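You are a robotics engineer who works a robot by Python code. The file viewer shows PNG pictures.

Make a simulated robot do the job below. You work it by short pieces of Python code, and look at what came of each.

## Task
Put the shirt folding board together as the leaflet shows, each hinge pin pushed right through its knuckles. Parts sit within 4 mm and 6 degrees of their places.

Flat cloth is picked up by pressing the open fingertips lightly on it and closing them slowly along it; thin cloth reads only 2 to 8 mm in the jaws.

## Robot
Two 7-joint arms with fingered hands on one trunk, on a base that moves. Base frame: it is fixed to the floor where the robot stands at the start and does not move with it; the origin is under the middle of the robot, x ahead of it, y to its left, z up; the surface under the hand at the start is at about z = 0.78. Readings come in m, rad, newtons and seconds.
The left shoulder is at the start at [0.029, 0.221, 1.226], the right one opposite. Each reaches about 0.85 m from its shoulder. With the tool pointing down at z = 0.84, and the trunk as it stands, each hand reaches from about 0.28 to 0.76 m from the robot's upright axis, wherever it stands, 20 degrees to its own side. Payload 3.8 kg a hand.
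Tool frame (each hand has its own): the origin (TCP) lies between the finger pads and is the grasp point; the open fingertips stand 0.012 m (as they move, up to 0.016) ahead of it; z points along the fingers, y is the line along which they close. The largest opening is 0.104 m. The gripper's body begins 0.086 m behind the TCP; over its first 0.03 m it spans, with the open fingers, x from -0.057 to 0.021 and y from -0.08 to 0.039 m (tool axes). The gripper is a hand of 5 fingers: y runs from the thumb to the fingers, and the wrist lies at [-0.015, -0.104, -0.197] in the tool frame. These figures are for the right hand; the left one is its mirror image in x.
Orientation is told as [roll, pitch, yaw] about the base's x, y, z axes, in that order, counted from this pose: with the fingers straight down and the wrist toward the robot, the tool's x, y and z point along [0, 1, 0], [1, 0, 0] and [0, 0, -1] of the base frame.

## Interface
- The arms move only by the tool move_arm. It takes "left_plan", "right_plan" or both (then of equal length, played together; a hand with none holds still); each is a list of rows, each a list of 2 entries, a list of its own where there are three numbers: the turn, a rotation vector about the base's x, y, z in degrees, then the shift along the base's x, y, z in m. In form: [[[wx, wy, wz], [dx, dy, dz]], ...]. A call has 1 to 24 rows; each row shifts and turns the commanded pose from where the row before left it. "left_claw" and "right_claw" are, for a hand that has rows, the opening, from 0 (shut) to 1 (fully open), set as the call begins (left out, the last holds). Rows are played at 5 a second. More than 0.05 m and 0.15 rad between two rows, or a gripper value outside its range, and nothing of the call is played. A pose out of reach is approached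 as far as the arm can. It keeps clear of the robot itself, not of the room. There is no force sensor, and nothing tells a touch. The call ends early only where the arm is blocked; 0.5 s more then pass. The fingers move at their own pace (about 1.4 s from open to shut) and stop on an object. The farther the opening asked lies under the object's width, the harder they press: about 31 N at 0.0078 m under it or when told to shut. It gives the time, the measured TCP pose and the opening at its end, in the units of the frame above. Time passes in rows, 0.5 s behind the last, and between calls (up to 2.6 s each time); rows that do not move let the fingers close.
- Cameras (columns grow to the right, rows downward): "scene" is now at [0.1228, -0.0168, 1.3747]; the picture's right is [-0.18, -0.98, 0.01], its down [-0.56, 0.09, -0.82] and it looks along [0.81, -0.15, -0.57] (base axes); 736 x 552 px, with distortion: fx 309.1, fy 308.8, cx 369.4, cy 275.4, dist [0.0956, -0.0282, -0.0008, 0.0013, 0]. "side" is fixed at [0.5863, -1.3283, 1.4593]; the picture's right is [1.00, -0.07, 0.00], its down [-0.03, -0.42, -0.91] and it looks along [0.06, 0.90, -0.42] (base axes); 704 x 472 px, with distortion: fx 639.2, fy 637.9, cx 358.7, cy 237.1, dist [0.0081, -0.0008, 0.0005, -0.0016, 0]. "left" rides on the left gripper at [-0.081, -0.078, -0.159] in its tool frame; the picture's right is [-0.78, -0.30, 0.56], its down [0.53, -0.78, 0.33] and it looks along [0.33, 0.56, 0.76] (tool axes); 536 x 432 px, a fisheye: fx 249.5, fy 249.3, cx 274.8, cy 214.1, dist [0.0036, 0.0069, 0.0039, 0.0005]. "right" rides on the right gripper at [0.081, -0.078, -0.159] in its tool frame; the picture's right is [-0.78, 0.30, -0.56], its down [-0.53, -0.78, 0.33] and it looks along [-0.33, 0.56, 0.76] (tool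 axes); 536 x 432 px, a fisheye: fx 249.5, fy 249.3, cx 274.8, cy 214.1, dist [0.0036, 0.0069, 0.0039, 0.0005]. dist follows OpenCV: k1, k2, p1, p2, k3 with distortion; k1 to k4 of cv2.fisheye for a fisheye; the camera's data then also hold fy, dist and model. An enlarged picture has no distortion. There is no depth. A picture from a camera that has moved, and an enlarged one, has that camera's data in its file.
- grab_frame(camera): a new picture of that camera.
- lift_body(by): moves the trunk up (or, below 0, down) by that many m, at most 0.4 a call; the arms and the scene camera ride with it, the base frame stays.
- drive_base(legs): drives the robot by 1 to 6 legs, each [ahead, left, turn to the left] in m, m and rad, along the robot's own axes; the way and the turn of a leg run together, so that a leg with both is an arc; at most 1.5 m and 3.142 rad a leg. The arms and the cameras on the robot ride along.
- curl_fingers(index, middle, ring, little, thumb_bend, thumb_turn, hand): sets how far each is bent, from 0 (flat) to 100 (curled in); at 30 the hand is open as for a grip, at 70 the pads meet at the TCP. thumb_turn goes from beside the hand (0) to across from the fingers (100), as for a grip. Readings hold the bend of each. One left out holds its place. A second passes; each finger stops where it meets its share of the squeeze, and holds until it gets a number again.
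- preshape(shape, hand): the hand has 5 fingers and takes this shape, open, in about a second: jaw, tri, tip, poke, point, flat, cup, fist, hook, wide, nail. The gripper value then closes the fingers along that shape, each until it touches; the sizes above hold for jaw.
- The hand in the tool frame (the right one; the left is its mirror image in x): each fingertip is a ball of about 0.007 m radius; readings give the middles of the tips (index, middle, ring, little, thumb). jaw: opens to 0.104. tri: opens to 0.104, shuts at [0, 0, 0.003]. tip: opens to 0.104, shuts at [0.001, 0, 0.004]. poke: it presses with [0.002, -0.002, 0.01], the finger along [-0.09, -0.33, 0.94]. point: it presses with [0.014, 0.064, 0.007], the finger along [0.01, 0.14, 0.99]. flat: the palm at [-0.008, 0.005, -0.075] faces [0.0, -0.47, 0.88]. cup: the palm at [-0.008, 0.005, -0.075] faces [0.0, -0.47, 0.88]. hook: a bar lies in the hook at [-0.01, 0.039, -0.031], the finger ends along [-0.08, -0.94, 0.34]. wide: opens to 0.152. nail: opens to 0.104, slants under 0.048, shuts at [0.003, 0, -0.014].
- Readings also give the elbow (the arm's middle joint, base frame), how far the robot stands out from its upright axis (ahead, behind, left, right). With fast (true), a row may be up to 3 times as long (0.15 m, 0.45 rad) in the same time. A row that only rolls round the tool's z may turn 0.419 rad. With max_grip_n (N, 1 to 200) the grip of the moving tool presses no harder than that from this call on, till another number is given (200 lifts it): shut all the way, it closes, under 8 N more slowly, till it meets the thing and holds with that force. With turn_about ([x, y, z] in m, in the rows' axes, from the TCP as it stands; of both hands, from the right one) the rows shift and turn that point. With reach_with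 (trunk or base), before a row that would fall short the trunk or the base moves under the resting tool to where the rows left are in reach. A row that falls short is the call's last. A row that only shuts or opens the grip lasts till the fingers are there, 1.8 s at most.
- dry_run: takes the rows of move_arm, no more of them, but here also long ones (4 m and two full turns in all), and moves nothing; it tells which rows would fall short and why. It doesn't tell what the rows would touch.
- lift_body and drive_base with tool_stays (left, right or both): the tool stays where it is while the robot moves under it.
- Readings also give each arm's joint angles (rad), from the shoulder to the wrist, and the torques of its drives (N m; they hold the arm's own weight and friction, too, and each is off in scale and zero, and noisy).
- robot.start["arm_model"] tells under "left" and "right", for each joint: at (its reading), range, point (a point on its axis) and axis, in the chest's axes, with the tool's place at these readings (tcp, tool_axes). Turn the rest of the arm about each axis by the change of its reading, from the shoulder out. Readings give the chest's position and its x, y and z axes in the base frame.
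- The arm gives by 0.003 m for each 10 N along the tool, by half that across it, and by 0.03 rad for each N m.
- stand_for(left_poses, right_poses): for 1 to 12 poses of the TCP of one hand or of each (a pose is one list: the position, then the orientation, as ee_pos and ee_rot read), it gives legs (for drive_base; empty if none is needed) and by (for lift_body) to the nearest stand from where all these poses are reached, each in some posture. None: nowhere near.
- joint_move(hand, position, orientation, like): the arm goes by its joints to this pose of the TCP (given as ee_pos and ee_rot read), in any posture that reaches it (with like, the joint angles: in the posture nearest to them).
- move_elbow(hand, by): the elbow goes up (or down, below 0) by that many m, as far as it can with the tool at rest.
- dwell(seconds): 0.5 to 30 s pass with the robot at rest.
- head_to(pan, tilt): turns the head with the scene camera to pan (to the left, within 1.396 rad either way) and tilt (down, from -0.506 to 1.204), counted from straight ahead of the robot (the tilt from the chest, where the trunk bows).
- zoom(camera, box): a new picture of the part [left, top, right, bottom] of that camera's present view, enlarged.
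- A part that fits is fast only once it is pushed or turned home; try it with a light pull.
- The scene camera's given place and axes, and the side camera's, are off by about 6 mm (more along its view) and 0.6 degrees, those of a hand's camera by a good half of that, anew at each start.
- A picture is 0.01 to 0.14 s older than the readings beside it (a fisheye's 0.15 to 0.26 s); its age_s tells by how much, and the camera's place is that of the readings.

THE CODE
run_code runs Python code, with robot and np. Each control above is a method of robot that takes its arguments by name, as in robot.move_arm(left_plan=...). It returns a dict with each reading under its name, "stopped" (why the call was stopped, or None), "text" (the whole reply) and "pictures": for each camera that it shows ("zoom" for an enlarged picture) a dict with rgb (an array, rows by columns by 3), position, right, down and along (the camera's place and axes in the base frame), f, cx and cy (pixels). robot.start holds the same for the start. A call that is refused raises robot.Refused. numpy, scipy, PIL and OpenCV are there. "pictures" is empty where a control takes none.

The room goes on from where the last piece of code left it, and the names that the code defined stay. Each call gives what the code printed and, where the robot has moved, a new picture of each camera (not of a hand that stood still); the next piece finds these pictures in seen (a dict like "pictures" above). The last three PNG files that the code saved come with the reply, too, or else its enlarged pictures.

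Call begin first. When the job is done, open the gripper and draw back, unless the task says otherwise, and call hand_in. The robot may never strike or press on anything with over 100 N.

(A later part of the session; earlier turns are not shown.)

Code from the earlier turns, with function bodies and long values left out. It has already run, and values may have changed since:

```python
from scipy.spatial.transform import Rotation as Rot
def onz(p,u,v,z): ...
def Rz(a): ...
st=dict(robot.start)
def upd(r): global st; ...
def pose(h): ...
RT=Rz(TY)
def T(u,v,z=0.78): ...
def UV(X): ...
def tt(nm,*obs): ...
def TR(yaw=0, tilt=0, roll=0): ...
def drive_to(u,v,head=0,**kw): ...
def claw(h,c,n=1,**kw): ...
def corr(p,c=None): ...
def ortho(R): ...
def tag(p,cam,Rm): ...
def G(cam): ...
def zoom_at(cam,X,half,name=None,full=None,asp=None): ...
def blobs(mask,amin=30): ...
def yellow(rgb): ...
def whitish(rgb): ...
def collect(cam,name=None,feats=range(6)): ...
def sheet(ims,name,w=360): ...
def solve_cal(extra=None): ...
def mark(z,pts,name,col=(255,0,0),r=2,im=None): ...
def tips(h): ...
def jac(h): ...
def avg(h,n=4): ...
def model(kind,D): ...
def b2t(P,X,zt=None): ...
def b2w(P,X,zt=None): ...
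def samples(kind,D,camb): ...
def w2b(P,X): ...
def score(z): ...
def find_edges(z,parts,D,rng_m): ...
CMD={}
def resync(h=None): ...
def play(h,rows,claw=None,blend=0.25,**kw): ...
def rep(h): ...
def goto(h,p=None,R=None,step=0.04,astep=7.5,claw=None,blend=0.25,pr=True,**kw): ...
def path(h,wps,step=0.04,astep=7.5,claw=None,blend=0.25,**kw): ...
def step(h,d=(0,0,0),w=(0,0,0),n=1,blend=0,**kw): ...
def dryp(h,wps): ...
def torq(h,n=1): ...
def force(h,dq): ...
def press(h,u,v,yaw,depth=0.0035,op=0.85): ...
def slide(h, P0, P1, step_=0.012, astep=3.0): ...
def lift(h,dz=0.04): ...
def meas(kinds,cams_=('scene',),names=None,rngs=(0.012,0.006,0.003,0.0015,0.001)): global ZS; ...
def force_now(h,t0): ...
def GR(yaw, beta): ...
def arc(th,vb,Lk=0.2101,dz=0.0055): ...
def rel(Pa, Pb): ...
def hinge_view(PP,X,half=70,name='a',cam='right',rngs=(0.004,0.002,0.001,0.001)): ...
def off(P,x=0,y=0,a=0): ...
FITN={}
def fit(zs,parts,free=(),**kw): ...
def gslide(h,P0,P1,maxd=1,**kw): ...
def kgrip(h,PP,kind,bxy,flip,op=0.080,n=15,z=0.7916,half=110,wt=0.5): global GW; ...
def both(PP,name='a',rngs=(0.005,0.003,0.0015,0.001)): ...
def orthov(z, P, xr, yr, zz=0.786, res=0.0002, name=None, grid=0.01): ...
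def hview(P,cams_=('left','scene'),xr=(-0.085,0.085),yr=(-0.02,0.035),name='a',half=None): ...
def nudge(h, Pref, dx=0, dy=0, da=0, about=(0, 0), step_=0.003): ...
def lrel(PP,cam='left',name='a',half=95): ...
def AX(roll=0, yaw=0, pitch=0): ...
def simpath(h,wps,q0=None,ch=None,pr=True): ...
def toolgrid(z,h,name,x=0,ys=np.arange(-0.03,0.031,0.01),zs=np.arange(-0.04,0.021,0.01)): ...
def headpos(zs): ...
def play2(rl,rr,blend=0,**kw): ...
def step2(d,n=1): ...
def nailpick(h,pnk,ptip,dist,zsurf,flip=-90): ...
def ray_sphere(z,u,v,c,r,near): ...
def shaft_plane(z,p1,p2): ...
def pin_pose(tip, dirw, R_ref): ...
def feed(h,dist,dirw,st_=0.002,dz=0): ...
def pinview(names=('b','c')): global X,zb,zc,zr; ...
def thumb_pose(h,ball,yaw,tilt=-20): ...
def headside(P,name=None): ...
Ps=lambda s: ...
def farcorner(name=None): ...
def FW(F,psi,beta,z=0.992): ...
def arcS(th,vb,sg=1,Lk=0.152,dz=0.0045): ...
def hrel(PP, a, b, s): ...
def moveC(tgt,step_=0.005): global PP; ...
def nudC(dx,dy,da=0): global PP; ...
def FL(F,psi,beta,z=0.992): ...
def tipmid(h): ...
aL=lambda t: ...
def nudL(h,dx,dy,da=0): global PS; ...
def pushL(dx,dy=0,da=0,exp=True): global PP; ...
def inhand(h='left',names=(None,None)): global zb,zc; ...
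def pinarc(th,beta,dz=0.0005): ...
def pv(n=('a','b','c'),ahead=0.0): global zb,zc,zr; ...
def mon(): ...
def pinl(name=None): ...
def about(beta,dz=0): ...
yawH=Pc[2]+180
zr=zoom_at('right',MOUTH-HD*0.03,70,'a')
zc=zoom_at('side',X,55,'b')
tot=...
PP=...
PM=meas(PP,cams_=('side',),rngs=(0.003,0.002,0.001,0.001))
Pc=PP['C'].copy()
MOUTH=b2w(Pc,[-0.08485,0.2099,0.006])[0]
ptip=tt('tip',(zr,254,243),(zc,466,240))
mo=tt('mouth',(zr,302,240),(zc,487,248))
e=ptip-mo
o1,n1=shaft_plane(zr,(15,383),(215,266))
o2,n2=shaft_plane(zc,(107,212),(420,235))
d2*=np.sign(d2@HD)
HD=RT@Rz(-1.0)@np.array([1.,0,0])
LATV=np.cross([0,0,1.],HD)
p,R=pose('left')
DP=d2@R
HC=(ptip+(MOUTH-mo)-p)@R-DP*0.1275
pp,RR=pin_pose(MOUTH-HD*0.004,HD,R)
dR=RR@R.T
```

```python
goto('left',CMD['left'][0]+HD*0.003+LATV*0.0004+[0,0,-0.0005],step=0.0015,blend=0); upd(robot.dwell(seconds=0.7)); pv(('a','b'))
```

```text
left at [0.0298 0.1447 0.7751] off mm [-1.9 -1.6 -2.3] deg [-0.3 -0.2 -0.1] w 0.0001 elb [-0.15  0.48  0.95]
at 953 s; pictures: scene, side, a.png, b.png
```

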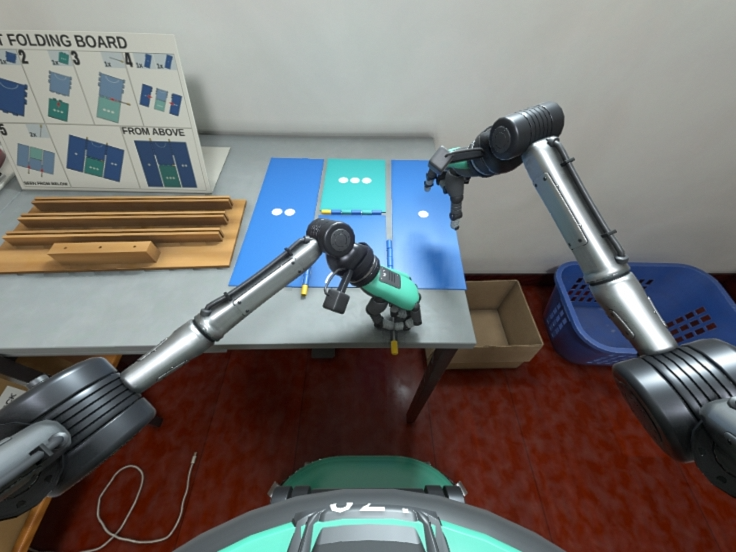

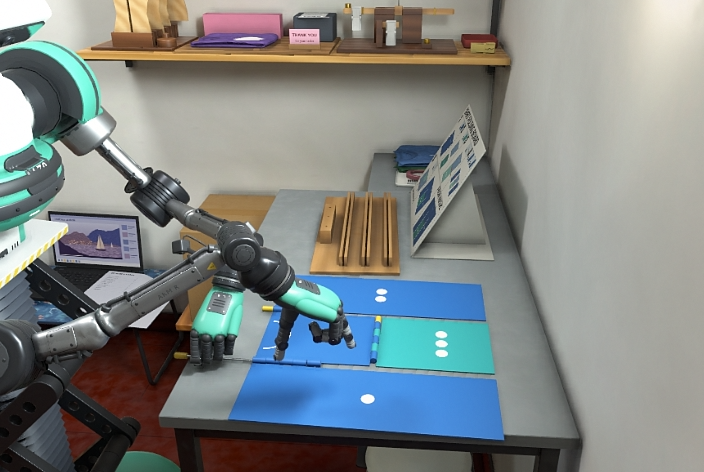

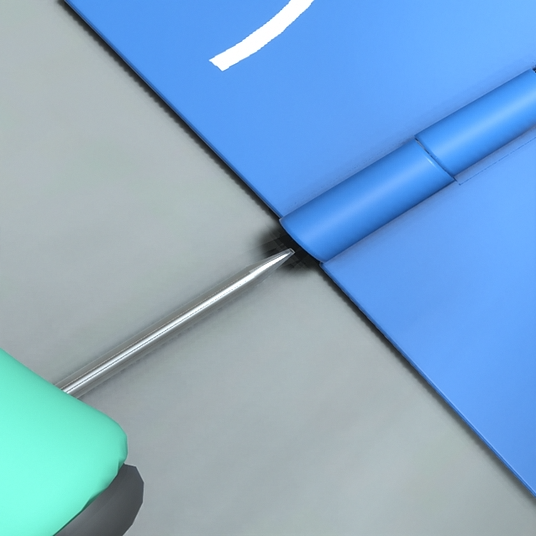

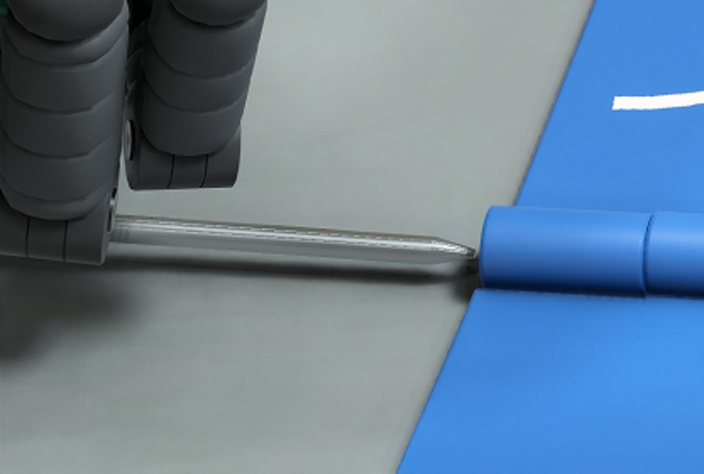

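```python
goto('left',CMD['left'][0]+HD*0.0008+LATV*0.0006+[0,0,0.0002],step=0.0015,blend=0,pr=False)
goto('left',CMD['left'][0]+HD*0.003,step=0.0015,blend=0); upd(robot.dwell(seconds=0.7)); m=mon(); pv(('a','b'))
```

```text
left at [0.034  0.1463 0.7758] off mm [-1.5 -0.5 -1.8] deg [-0.3 -0.2 -0.1] w 0.0001 elb [-0.14  0.48  0.95]
{'C': [0.3331, 0.2319, -180.4006], 'F': [0.3339, 0.2317, -181.3125], 'R': [0.3324, 0.2289, -181.2183], 'L': [0.3345, 0.2274, -181.8212]} {} n [[137, 157, 205, 245]] med 0.18
   moved {'C': array([-0.4, -1.1]), 'F': array([-0.5, -1. ]), 'R': array([-0.3, -1. ]), 'L': array([-0.6, -2. ])}
at 955 s; pictures: scene, left, side, a.png, b.png
```

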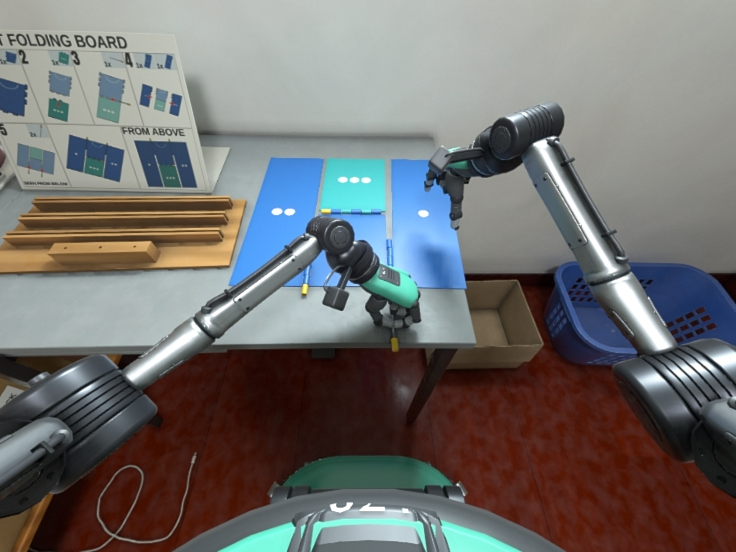

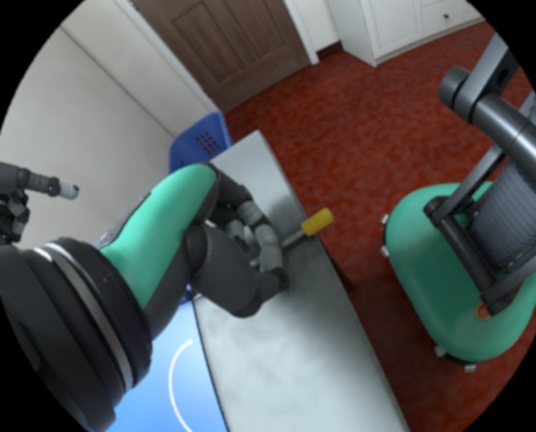

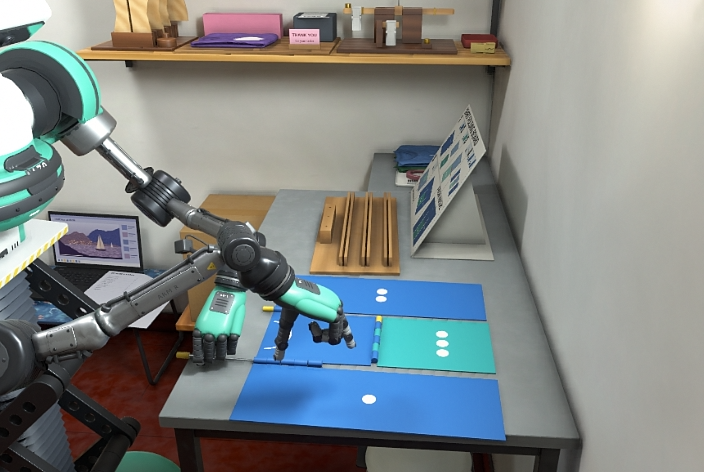

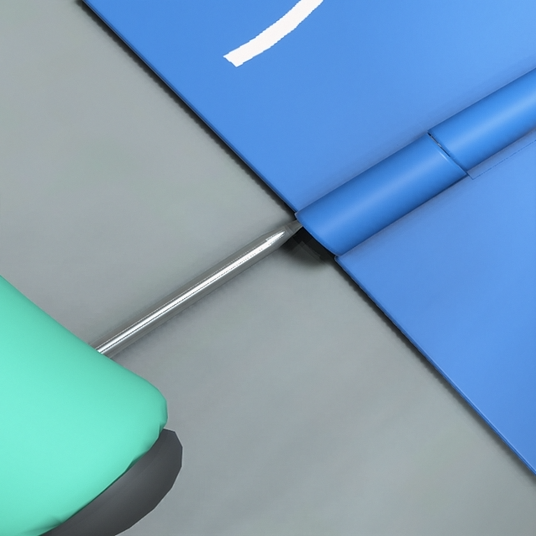

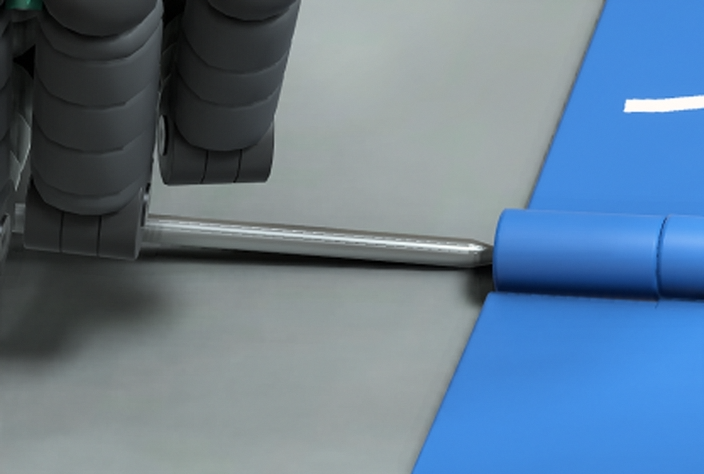

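```python
feed('left',-0.006,HD); step('left',(0,0,0.012),n=3)
path('left',[(CMD['left'][0]+RT@np.array([0.015,0.10,0.008]),CMD['left'][1])],step=0.015,blend=0)
goto('right',T(0.10,0.03,0.90),TR(20)); upd(robot.dwell(seconds=0.5))
PP=meas(PP,cams_=('scene',),rngs=(0.004,0.002,0.001,0.001)); hrel(PP,'C','L',-1); hrel(PP,'C','R',1); print(FITN)
Pc=PP['C'].copy(); MOUTH=b2w(Pc,[-0.08485,0.2099,0.006])[0]
zb=zoom_at('scene',MOUTH,14,'a'); zr=zoom_at('right',MOUTH,26,'b'); zl=zoom_at('left',pose('left')[0],70,'c'); print(st['left_fingertips'][0],st['left_fingertips'][4])
```

```text
left at [0.0295 0.1463 0.7765] off mm [-0.1 -0.6 -1.1] deg [-0.4 -0.3 -0. ] w 0.0001 elb [-0.14  0.48  0.95]
left at [0.0439 0.248  0.7977] off mm [-0.6  1.1  0.1] deg [ 0.1 -0.2 -0. ] w 0.0001 elb [-0.16  0.55  0.96]
right at [0.0991 0.0335 0.8983] off mm [-0.7  2.6 -1.3] deg [ 0.2 -0.1  0. ] w 0.0935 elb [-0.24 -0.18  0.95]
{'C': [0.3328, 0.2317, -180.5982], 'F': [0.3338, 0.2311, -181.5308], 'R': [0.3313, 0.2285, -181.5364], 'L': [0.3342, 0.2271, -182.0207]} {} n [[120, 188, 221, 277]] med 0.18
  L in C: dx neck 0.37 dx inner -2.01 dy 0.62 da -1.42
  R in C: dx neck 0.04 dx inner -1.53 dy 0.06 da -0.94
{'C': 120, 'F': 188, 'R': 212, 'L': 276}
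[-0.0049, 0.0047, -0.014] [-0.003, -0.0076, -0.0148]
at 961 s; pictures: scene, right, left, side, a.png, b.png, c.png
```

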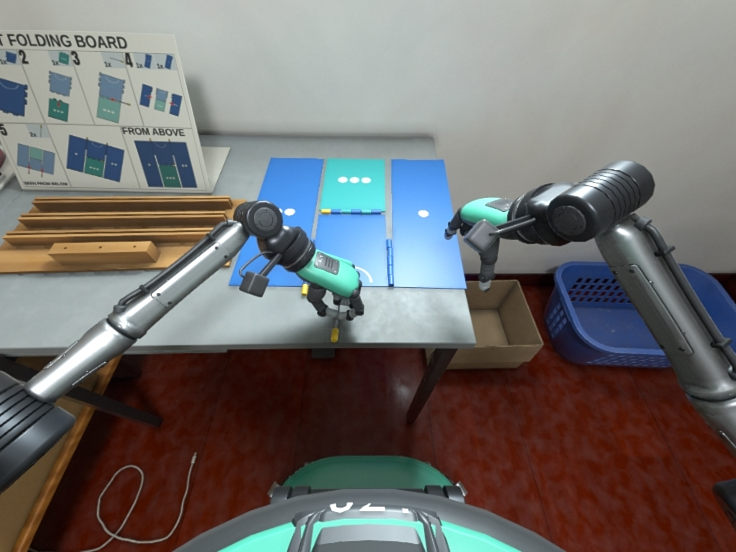

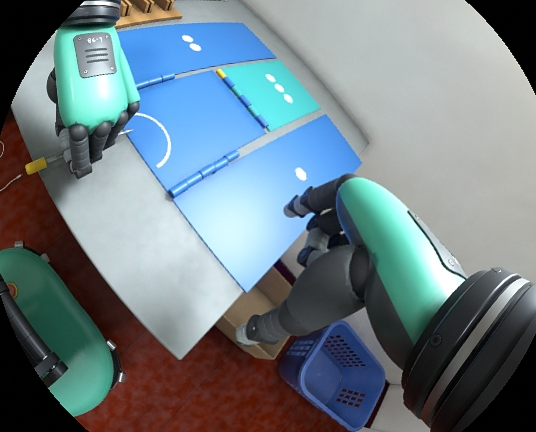

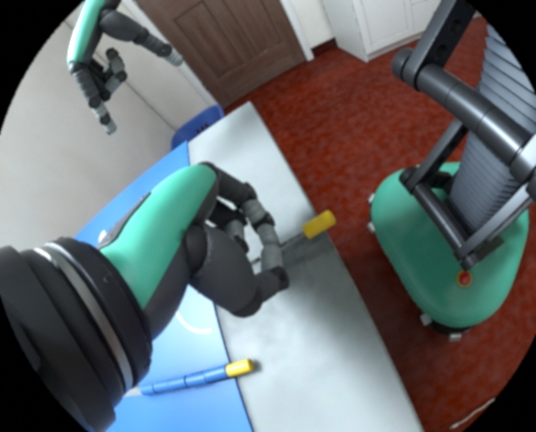

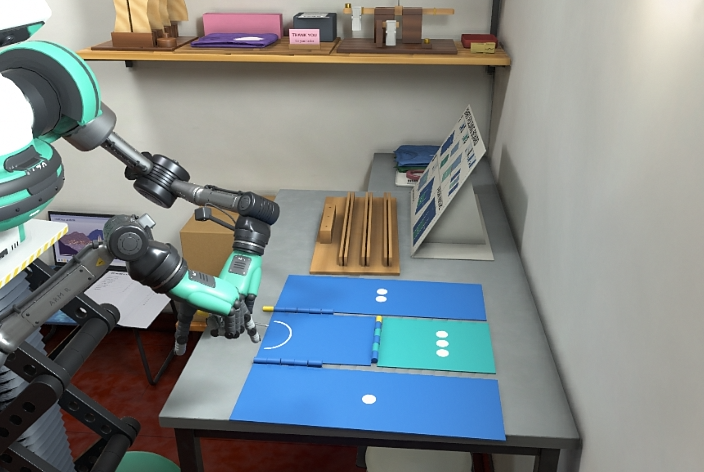

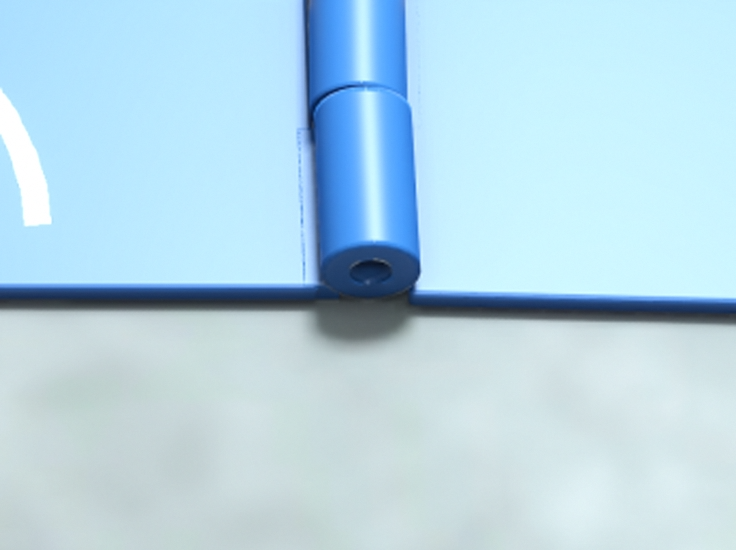

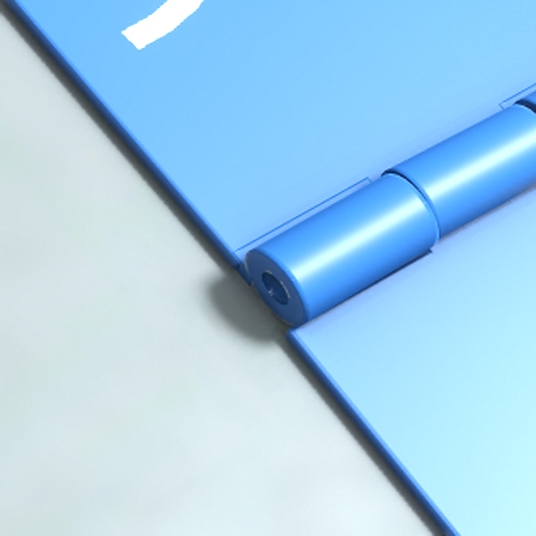

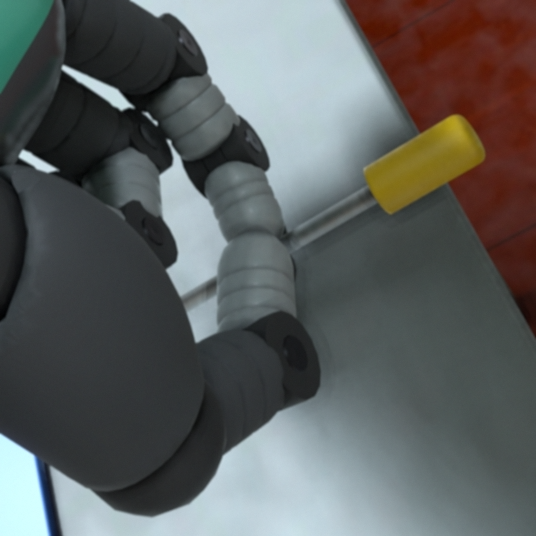

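```python
goto('right',T(0.16,-0.06,0.93),TR(20))
wps=[(T(0.055,0.235,0.800),TR(-60)),(T(0.062,0.22,0.795),TR(0))]
dryp('left',wps+[(T(0.062,0.22,0.773),TR(0))])
path('left',wps,step=0.01,astep=4,blend=0)
Rl=GR(0,8); print(Rl@DP@RT)
goto('left',T(0.062,0.22,0.781),Rl,step=0.004,astep=2,blend=0); t0=torq('left',2)
for i in range(9):
    step('left',(0,0,-0.001)); f=force_now('left',t0); print(UV(pose('left')[0]).round(4),f)
    if f[2]>2.5 or pose('left')[0][2]<0.7735: break
upd(robot.dwell(seconds=0.5)); zoom_at('side',pose('left')[0],35,'a'); zoom_at('left',pose('left')[0],70,'b')
```

```text
right at [ 0.159  -0.0592  0.9303] off mm [-0.8  0.6  0.2] deg [0.2 0.3 0.1] w 0.0935 elb [-0.21 -0.2   0.98]
every row is in reach
left at [0.0614 0.2176 0.7949] off mm [-0.6 -2.4 -0.1] deg [ 0.2 -0.1  0. ] w 0.0001 elb [-0.26  0.46  0.9 ]
[-0.0273  0.9988  0.0409]
left at [0.0619 0.2179 0.7799] off mm [-0.1 -2.1 -1.1] deg [ 0.2  0.2 -0. ] w 0.0001 elb [-0.28  0.48  0.9 ]
[0.0623 0.2177 0.7798] [-0.4  1.   1.1]
[0.0617 0.2172 0.7782] [0.5 0.3 0.7]
[0.0619 0.2173 0.7777] [-1.   1.4  1.9]
[0.0616 0.2165 0.7772] [0.1 0.8 1.4]
[0.0604 0.2175 0.7758] [ 1.4 -0.4  0.1]
[0.0605 0.2178 0.7741] [-1.   1.   1.9]
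[0.0608 0.2168 0.7735] [-0.5  1.1  3.3]
at 973 s; pictures: scene, right, left, side, a.png, b.png
```

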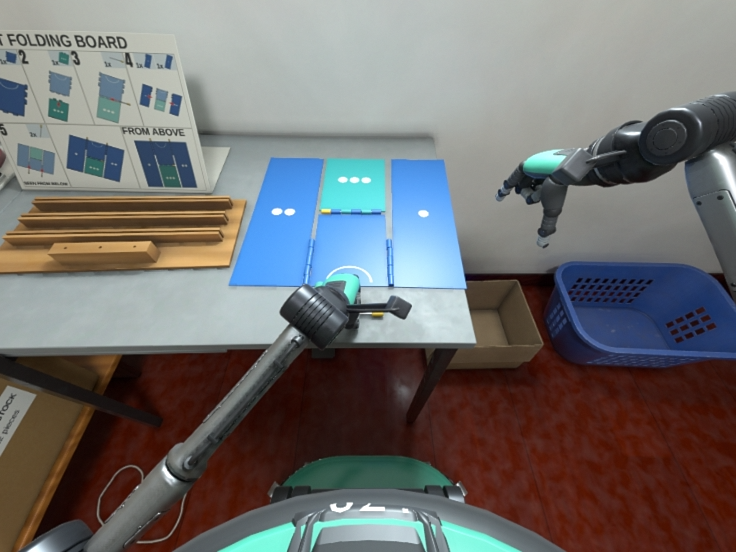

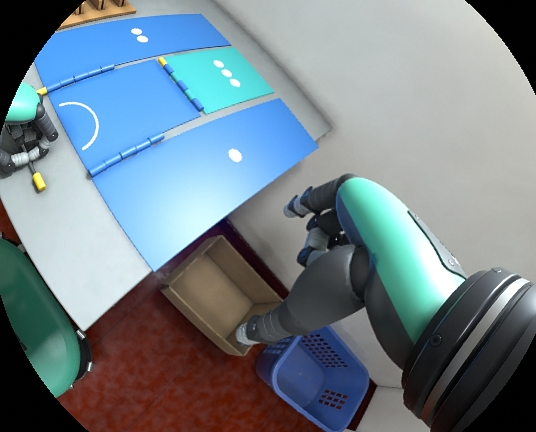

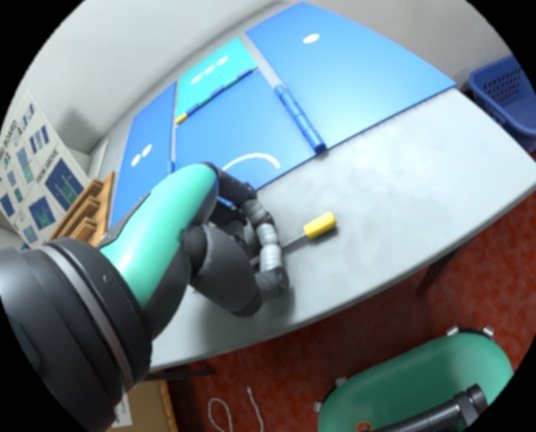

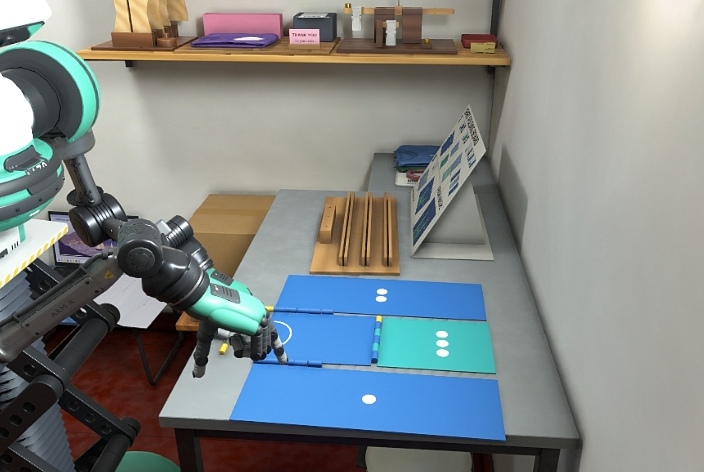

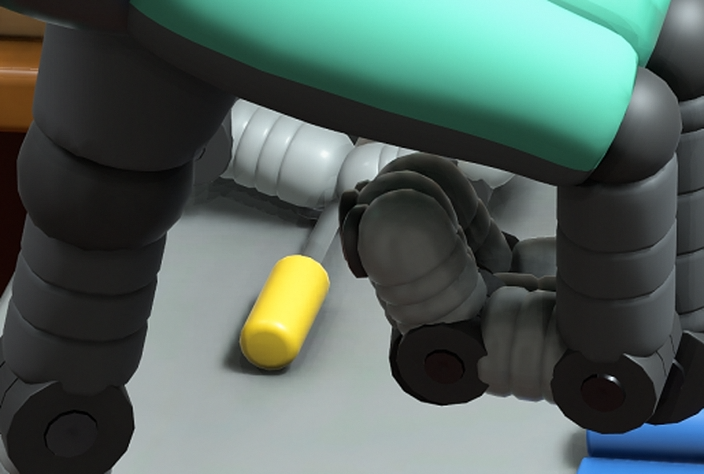

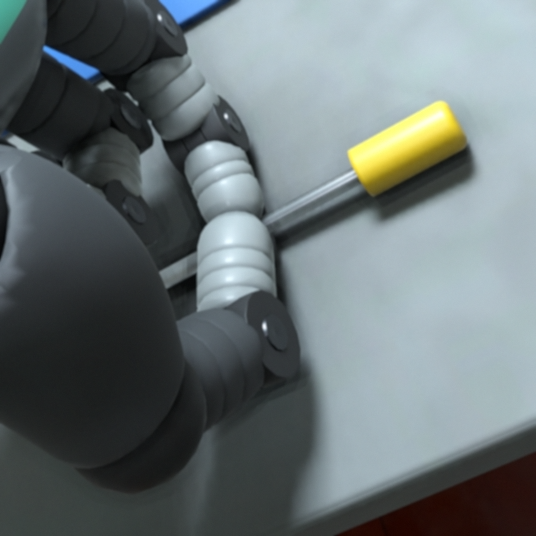

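```python
claw('left',0.015/0.104); claw('left',0.015/0.104)
lift('left',0.06)
upd(robot.dwell(seconds=0.5))
print(UV(pose('left')[0]), UV(pose('right')[0]))
za=zoom_at('scene',T(0.061,0.24,0.785),70,'a')
zb=zoom_at('side',T(0.061,0.24,0.785),58,'b')
```

```text
left width 0.0149 bend [73.0, 93.0, 95.0, 96.0, 50.0, 100.0] t 974.6
left width 0.015 bend [73.0, 93.0, 95.0, 96.0, 50.0, 100.0] t 974.9
[0.0614 0.2193 0.8338] [ 0.1581 -0.0584  0.9313]
at 977 s; pictures: scene, left, side, a.png, b.png
```

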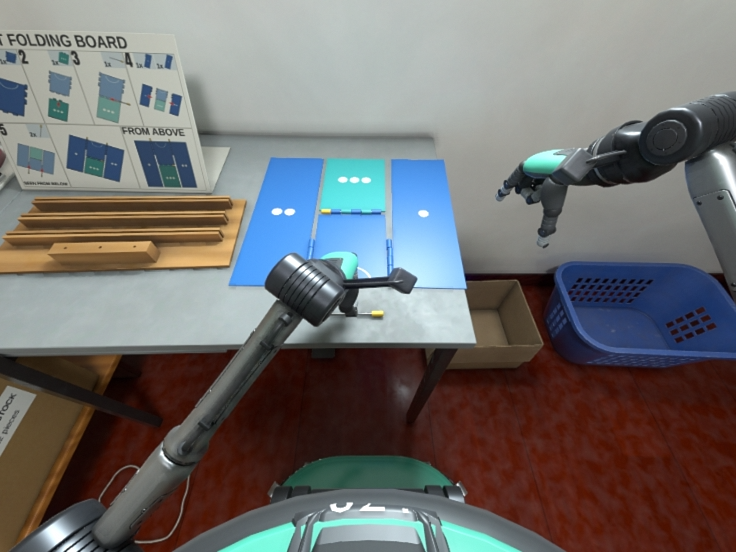

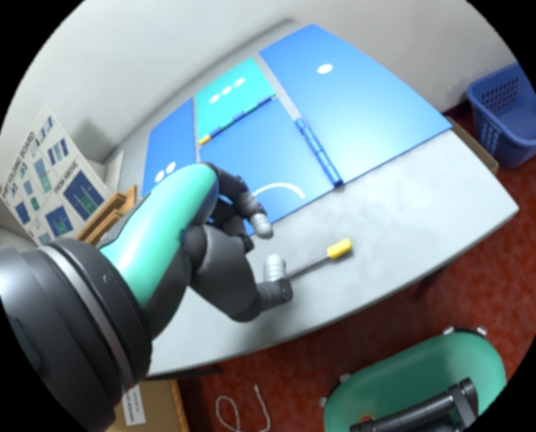

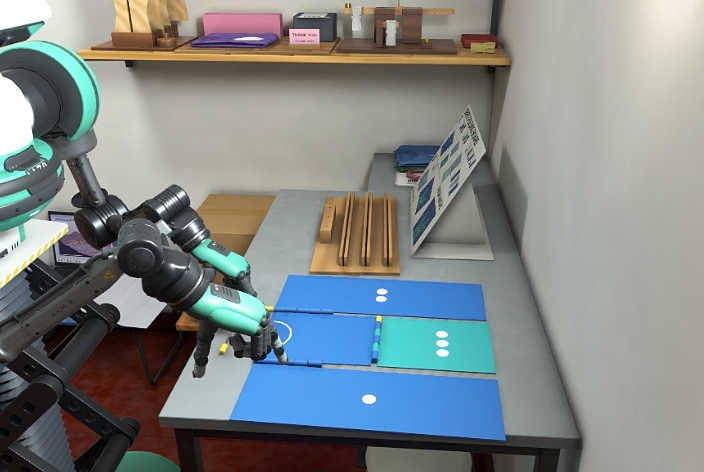

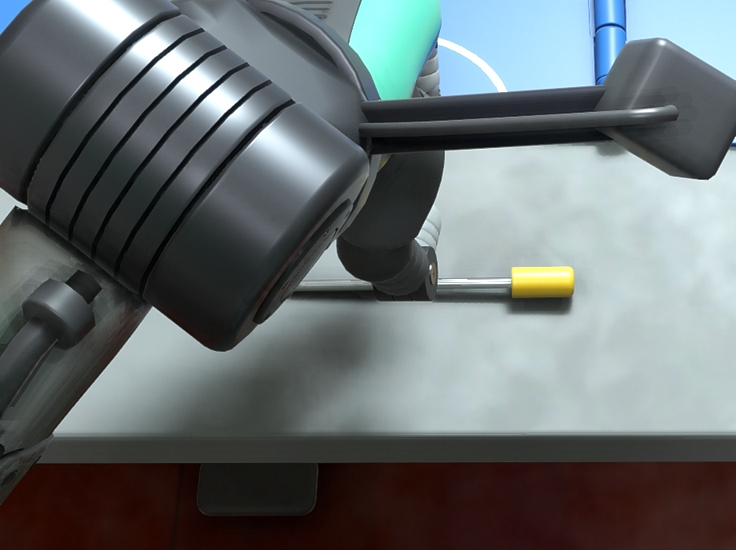

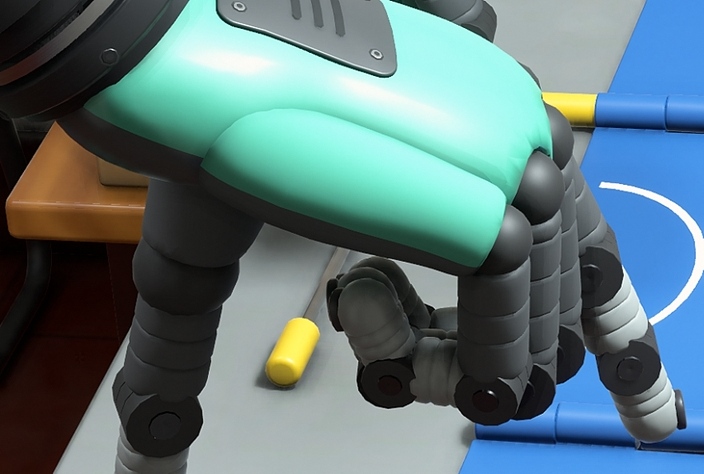

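```python
goto('right',T(0.04,-0.25,0.97),TR(20))
goto('left',T(0.04,0.36,0.93),TR(0))
upd(robot.dwell(seconds=0.5))
za=zoom_at('scene',T(0.061,0.24,0.785),70,'a')
zb=zoom_at('side',T(0.061,0.24,0.785),58,'b')
```

```text
right at [ 0.039 -0.25   0.972] off mm [-0.7  0.   1.5] deg [0.1 0.  0.1] w 0.0935 elb [-0.32 -0.24  0.99]
left at [0.0384 0.3586 0.9319] off mm [-1.2 -1.1  1.4] deg [-0.1 -0.1 -0.1] w 0.015 elb [-0.26  0.53  0.92]
at 980 s; pictures: scene, right, left, side, a.png, b.png
```

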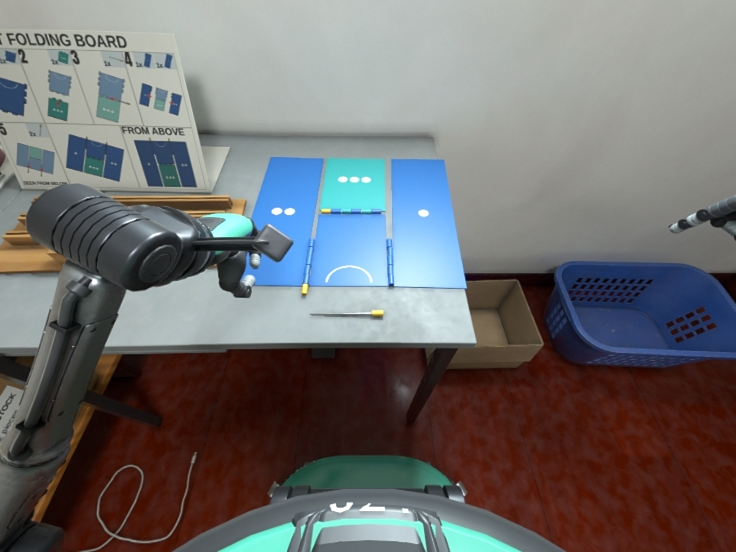

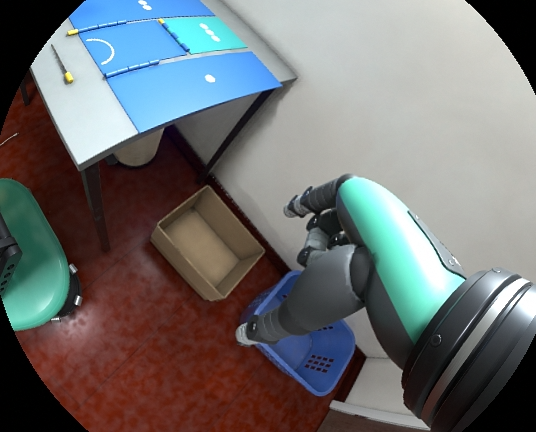

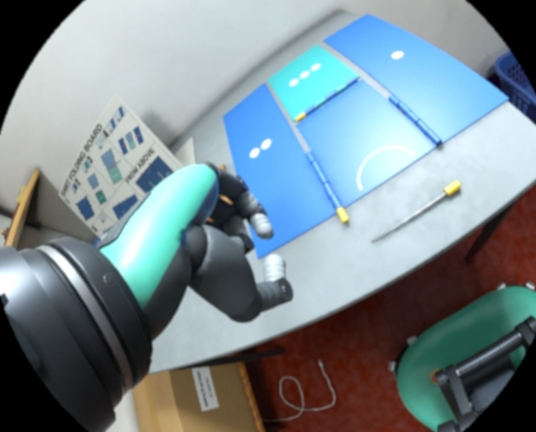

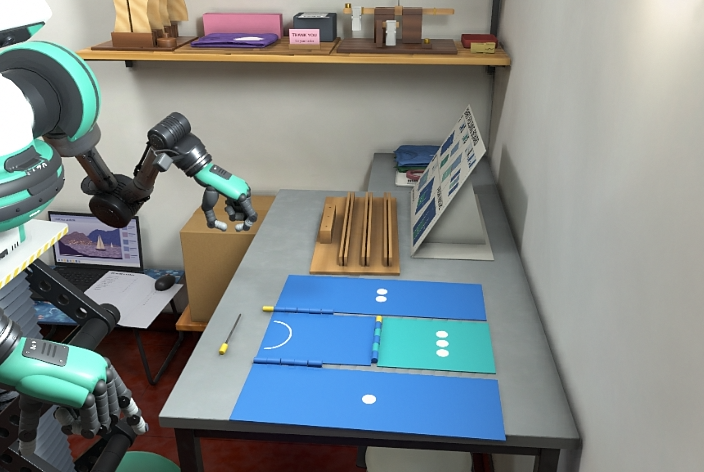

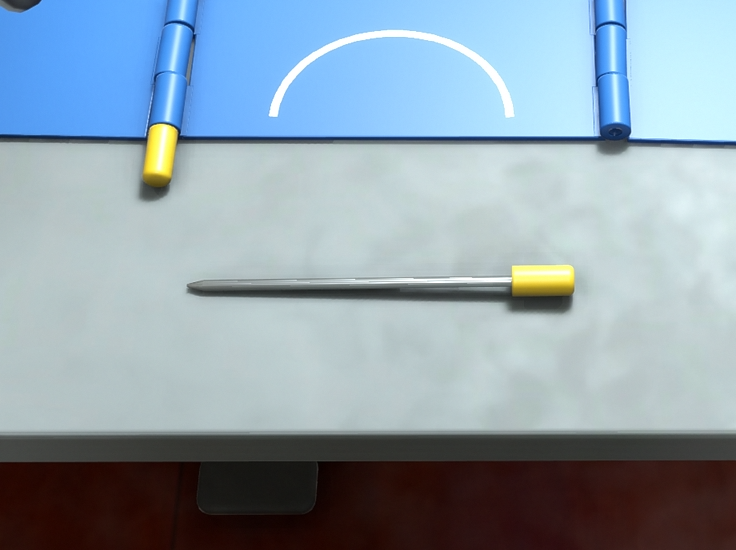

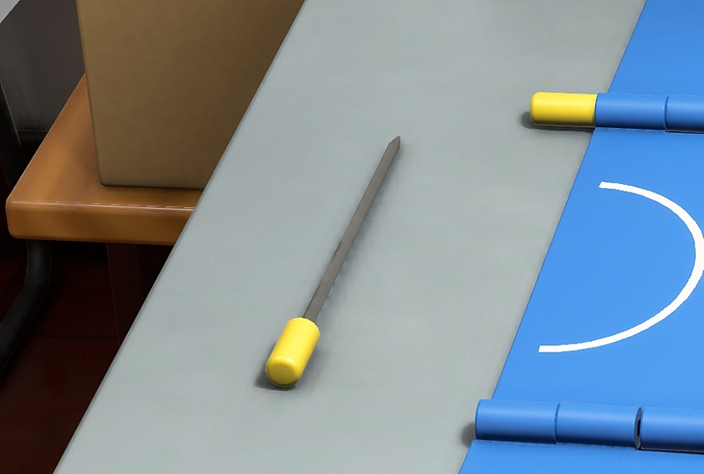

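```python
ptip=tt('tip',(za,186,287),(zb,398.5,137))
pnk=tt('neck',(za,513,281),(zb,306,324))
print(UV(onz(za,186,287,0.7825)),UV(onz(za,513,281,0.7855)))
print(UV(onz(zb,398.5,137,0.7825)),UV(onz(zb,306,324,0.7855)))
Pn=meas(PP,cams_=('scene','side'),rngs=(0.003,0.002,0.001,0.001))
for k in Pn: print(k,np.round(Pn[k],4),np.round(PP[k],4))
hrel(Pn,'C','L',-1)
hview(Pn['C'],cams_=('scene','side','left'),xr=(-0.11,-0.06),yr=(0.08,0.225),name='c')
print(UV(MOUTH),HD@RT,yawH,Pc)
```

```text
tip [0.0601 0.3046 0.7802] [0.0003, 0.0003]
neck [0.0597 0.1883 0.7862] [0.0014, 0.0014]
[0.0585 0.3039 0.7825] [0.0586 0.1876 0.7855]
[0.0613 0.3013 0.7825] [0.0602 0.1909 0.7855]
{'C': [0.3328, 0.2318, -180.4166], 'F': [0.3339, 0.2314, -181.5299], 'R': [0.3314, 0.2287, -181.5103], 'L': [0.3348, 0.2271, -181.9537]} {} n [[140, 188, 204, 285], [151, 157, 248, 236]] med 0.23
C [   0.3328    0.2318 -180.4166] [   0.3328    0.2317 -180.5982]
F [   0.3339    0.2314 -181.5299] [   0.3338    0.2311 -181.5308]
R [   0.3314    0.2287 -181.5103] [   0.3313    0.2285 -181.5364]
L [   0.3348    0.2271 -181.9537] [   0.3342    0.2271 -182.0207]
  L in C: dx neck 0.68 dx inner -1.90 dy 0.14 da -1.54
scene camera in board frame [-0.039  0.552  0.517]
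side camera in board frame [-0.99  -0.044  0.678]
left camera in board frame [0.046 0.377 0.307]
[0.122  0.1491 0.786 ] [ 0.9998 -0.0175  0.    ] -2.454778341520978 [   0.3328    0.2317 -180.5982]
at 980 s; pictures: c.png
```

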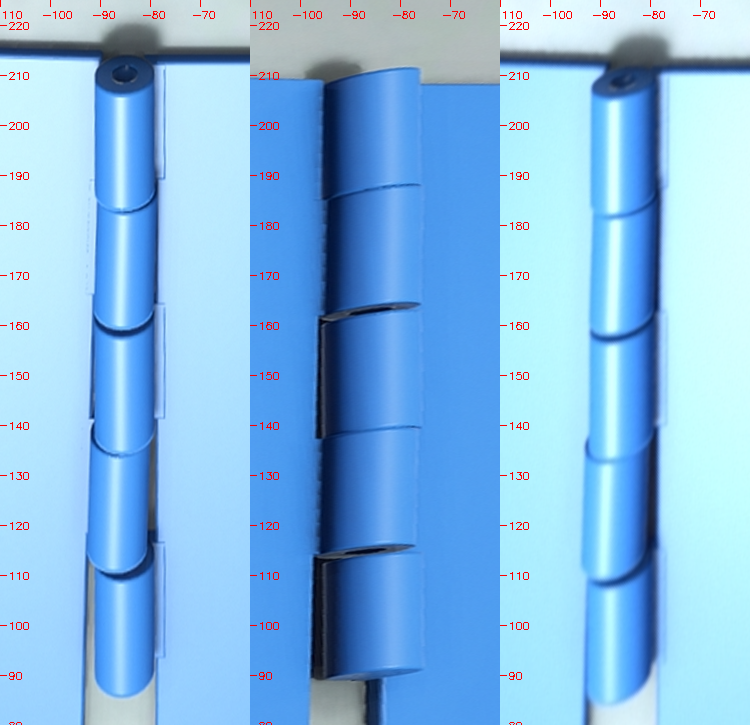

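```python
PP=Pn; Pc=PP['C']
PM=meas(PP,cams_=('side',),rngs=(0.003,0.002,0.001,0.001))
pnk=T(0.0597,0.189,0.7855); ptip=T(0.0600,0.3040,0.7825)
print(st['left_joints'] if 'left_joints' in st else [k for k in st])
gpt=nailpick('left',pnk,ptip,0.024,0.78)
zb=zoom_at('side',T(0.061,0.24,0.795),58,'b')
zl=zoom_at('left',T(0.061,0.22,0.795),90,'c')
```

```text
{'C': [0.3331, 0.2318, -180.4138], 'F': [0.3339, 0.2317, -181.2986], 'R': [0.3321, 0.2291, -181.2846], 'L': [0.3345, 0.2275, -181.8164]} {} n [[148, 157, 253, 246]] med 0.2
['stopped', 'text', 't', 'left_ee_pos', 'left_ee_rot', 'left_gripper_width', 'left_shape', 'left_bend', 'left_fingertips', 'left_joint angles', 'left_joint torques', 'left_elbow', 'right_ee_pos', 'right_ee_rot', 'right_gripper_width', 'right_shape', 'right_bend', 'right_fingertips', 'right_joint angles', 'right_joint torques', 'right_elbow', 'trunk travel left (down, up)', 'robot x, y, heading', 'stands out', 'chest position', 'chest axes', 'head pan, tilt', 'pictures', 'arm_model', 'right hand out of reach, approached as far as the arm can', "right joints allow a turn about the tool's z of", "left joints allow a turn about the tool's z of", 'left hand out of reach, approached as far as the arm can']
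pin angle 89.85053308815108 [0.0598 0.213  0.7849]
left width 0.015 bend [73.0, 93.0, 95.0, 96.0, 50.0, 100.0] t 983.4
left at [0.06   0.2144 0.7764] off mm [ 0.2 -1.2 -2. ] deg [-0.  0.  0.] w 0.015 elb [-0.26  0.47  0.9 ]
[0.0593 0.2149 0.7764] 0.7753 [ 0.9 -0.1 -0.3]
[0.0594 0.2155 0.7732] 0.7743 [ 1.4 -0.5 -0.6]
[0.0585 0.2159 0.7732] 0.7733 [ 3.  -2.  -2.3]
[0.0591 0.2157 0.7731] 0.7723 [-0.2  0.8  3.1]
left width 0.0055 bend [75.0, 93.0, 95.0, 96.0, 50.0, 100.0] t 988.7
left width 0.0015 bend [76.0, 95.0, 97.0, 98.0, 100.0, 100.0] t 989.4
[-0.0043, 0.0048, -0.0143] [-0.0029, -0.0071, -0.0149]
at 994 s; pictures: scene, left, side, a.png, b.png, c.png
```

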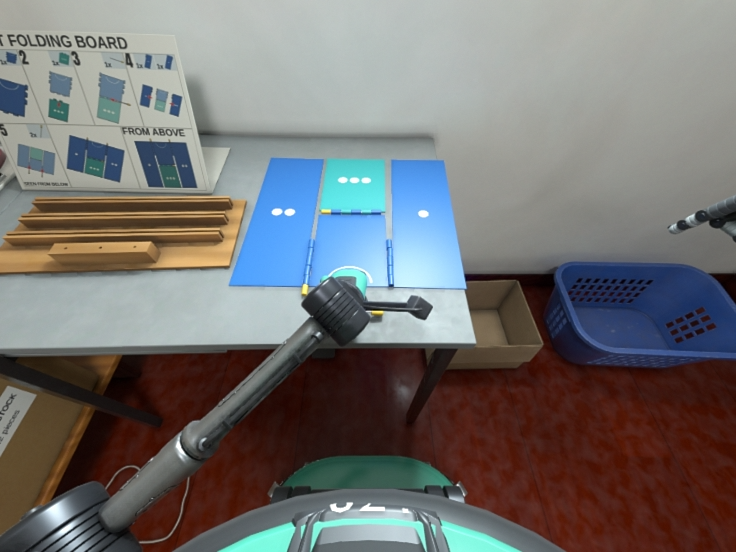

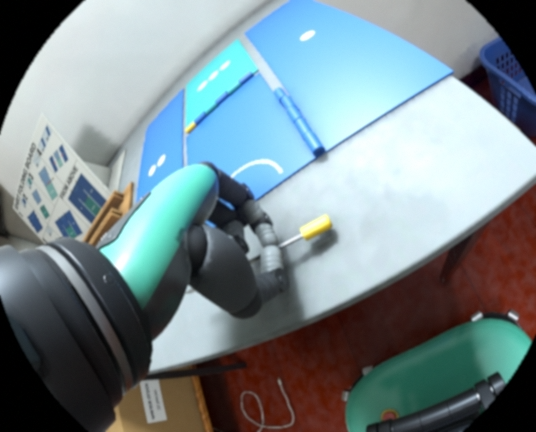

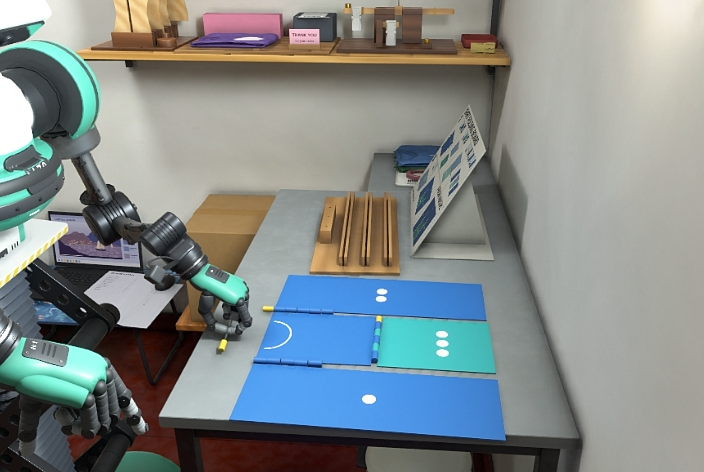

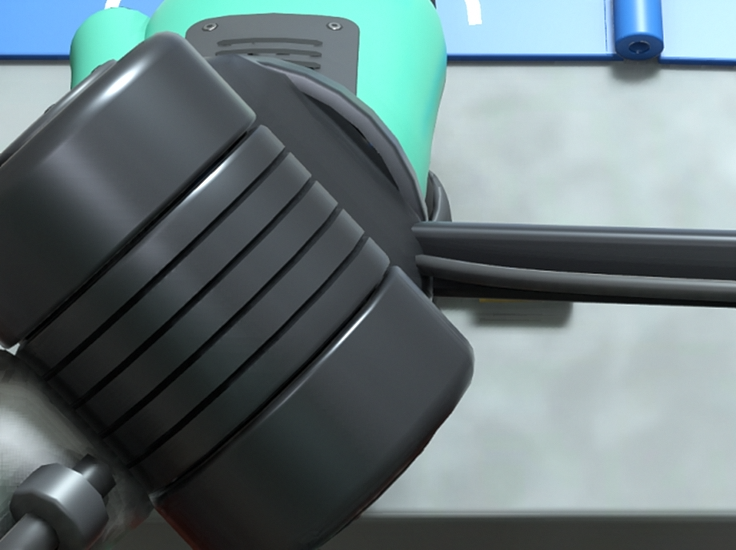

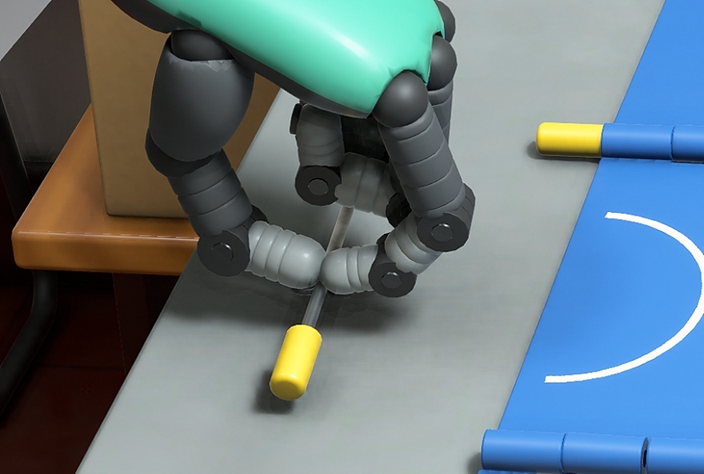

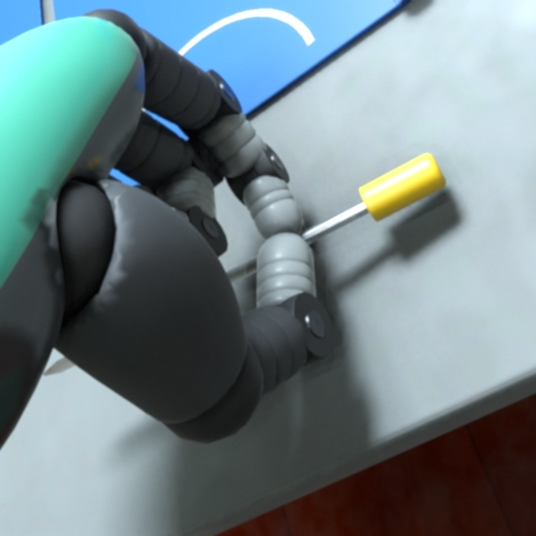

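```python
p,R=CMD['left']
goto('left',T(0.06,0.214,0.815),R,step=0.008)
print(dryp.__doc__)
path('left',[(T(0.06,0.19,0.815),TR(-45)),(T(0.05,0.152,0.815),TR(-91))],step=0.02,astep=5)
upd(robot.dwell(seconds=0.5))
zb=zoom_at('side',T(0.075,0.15,0.82),58,'b')
zs=zoom_at('scene',T(0.085,0.15,0.82),70,'a')
zl=zoom_at('left',T(0.075,0.15,0.825),110,'c')
print(st['left_joint angles'],st['left_elbow'])
```

```text
left at [0.059  0.2131 0.8154] off mm [-0.8 -0.7  0.3] deg [-0.1 -0.1 -0.1] w 0.0001 elb [-0.25  0.47  0.9 ]
None
left at [0.0506 0.1523 0.8156] off mm [0.5 0.2 0.4] deg [-0.  -0.1  0. ] w 0.0001 elb [-0.15  0.5   0.96]
[0.641, 0.38, -0.878, 1.761, 1.058, -1.286, -0.672] [0.2582, -0.0075, 0.9606]
at 999 s; pictures: scene, left, side, b.png, a.png, c.png
```

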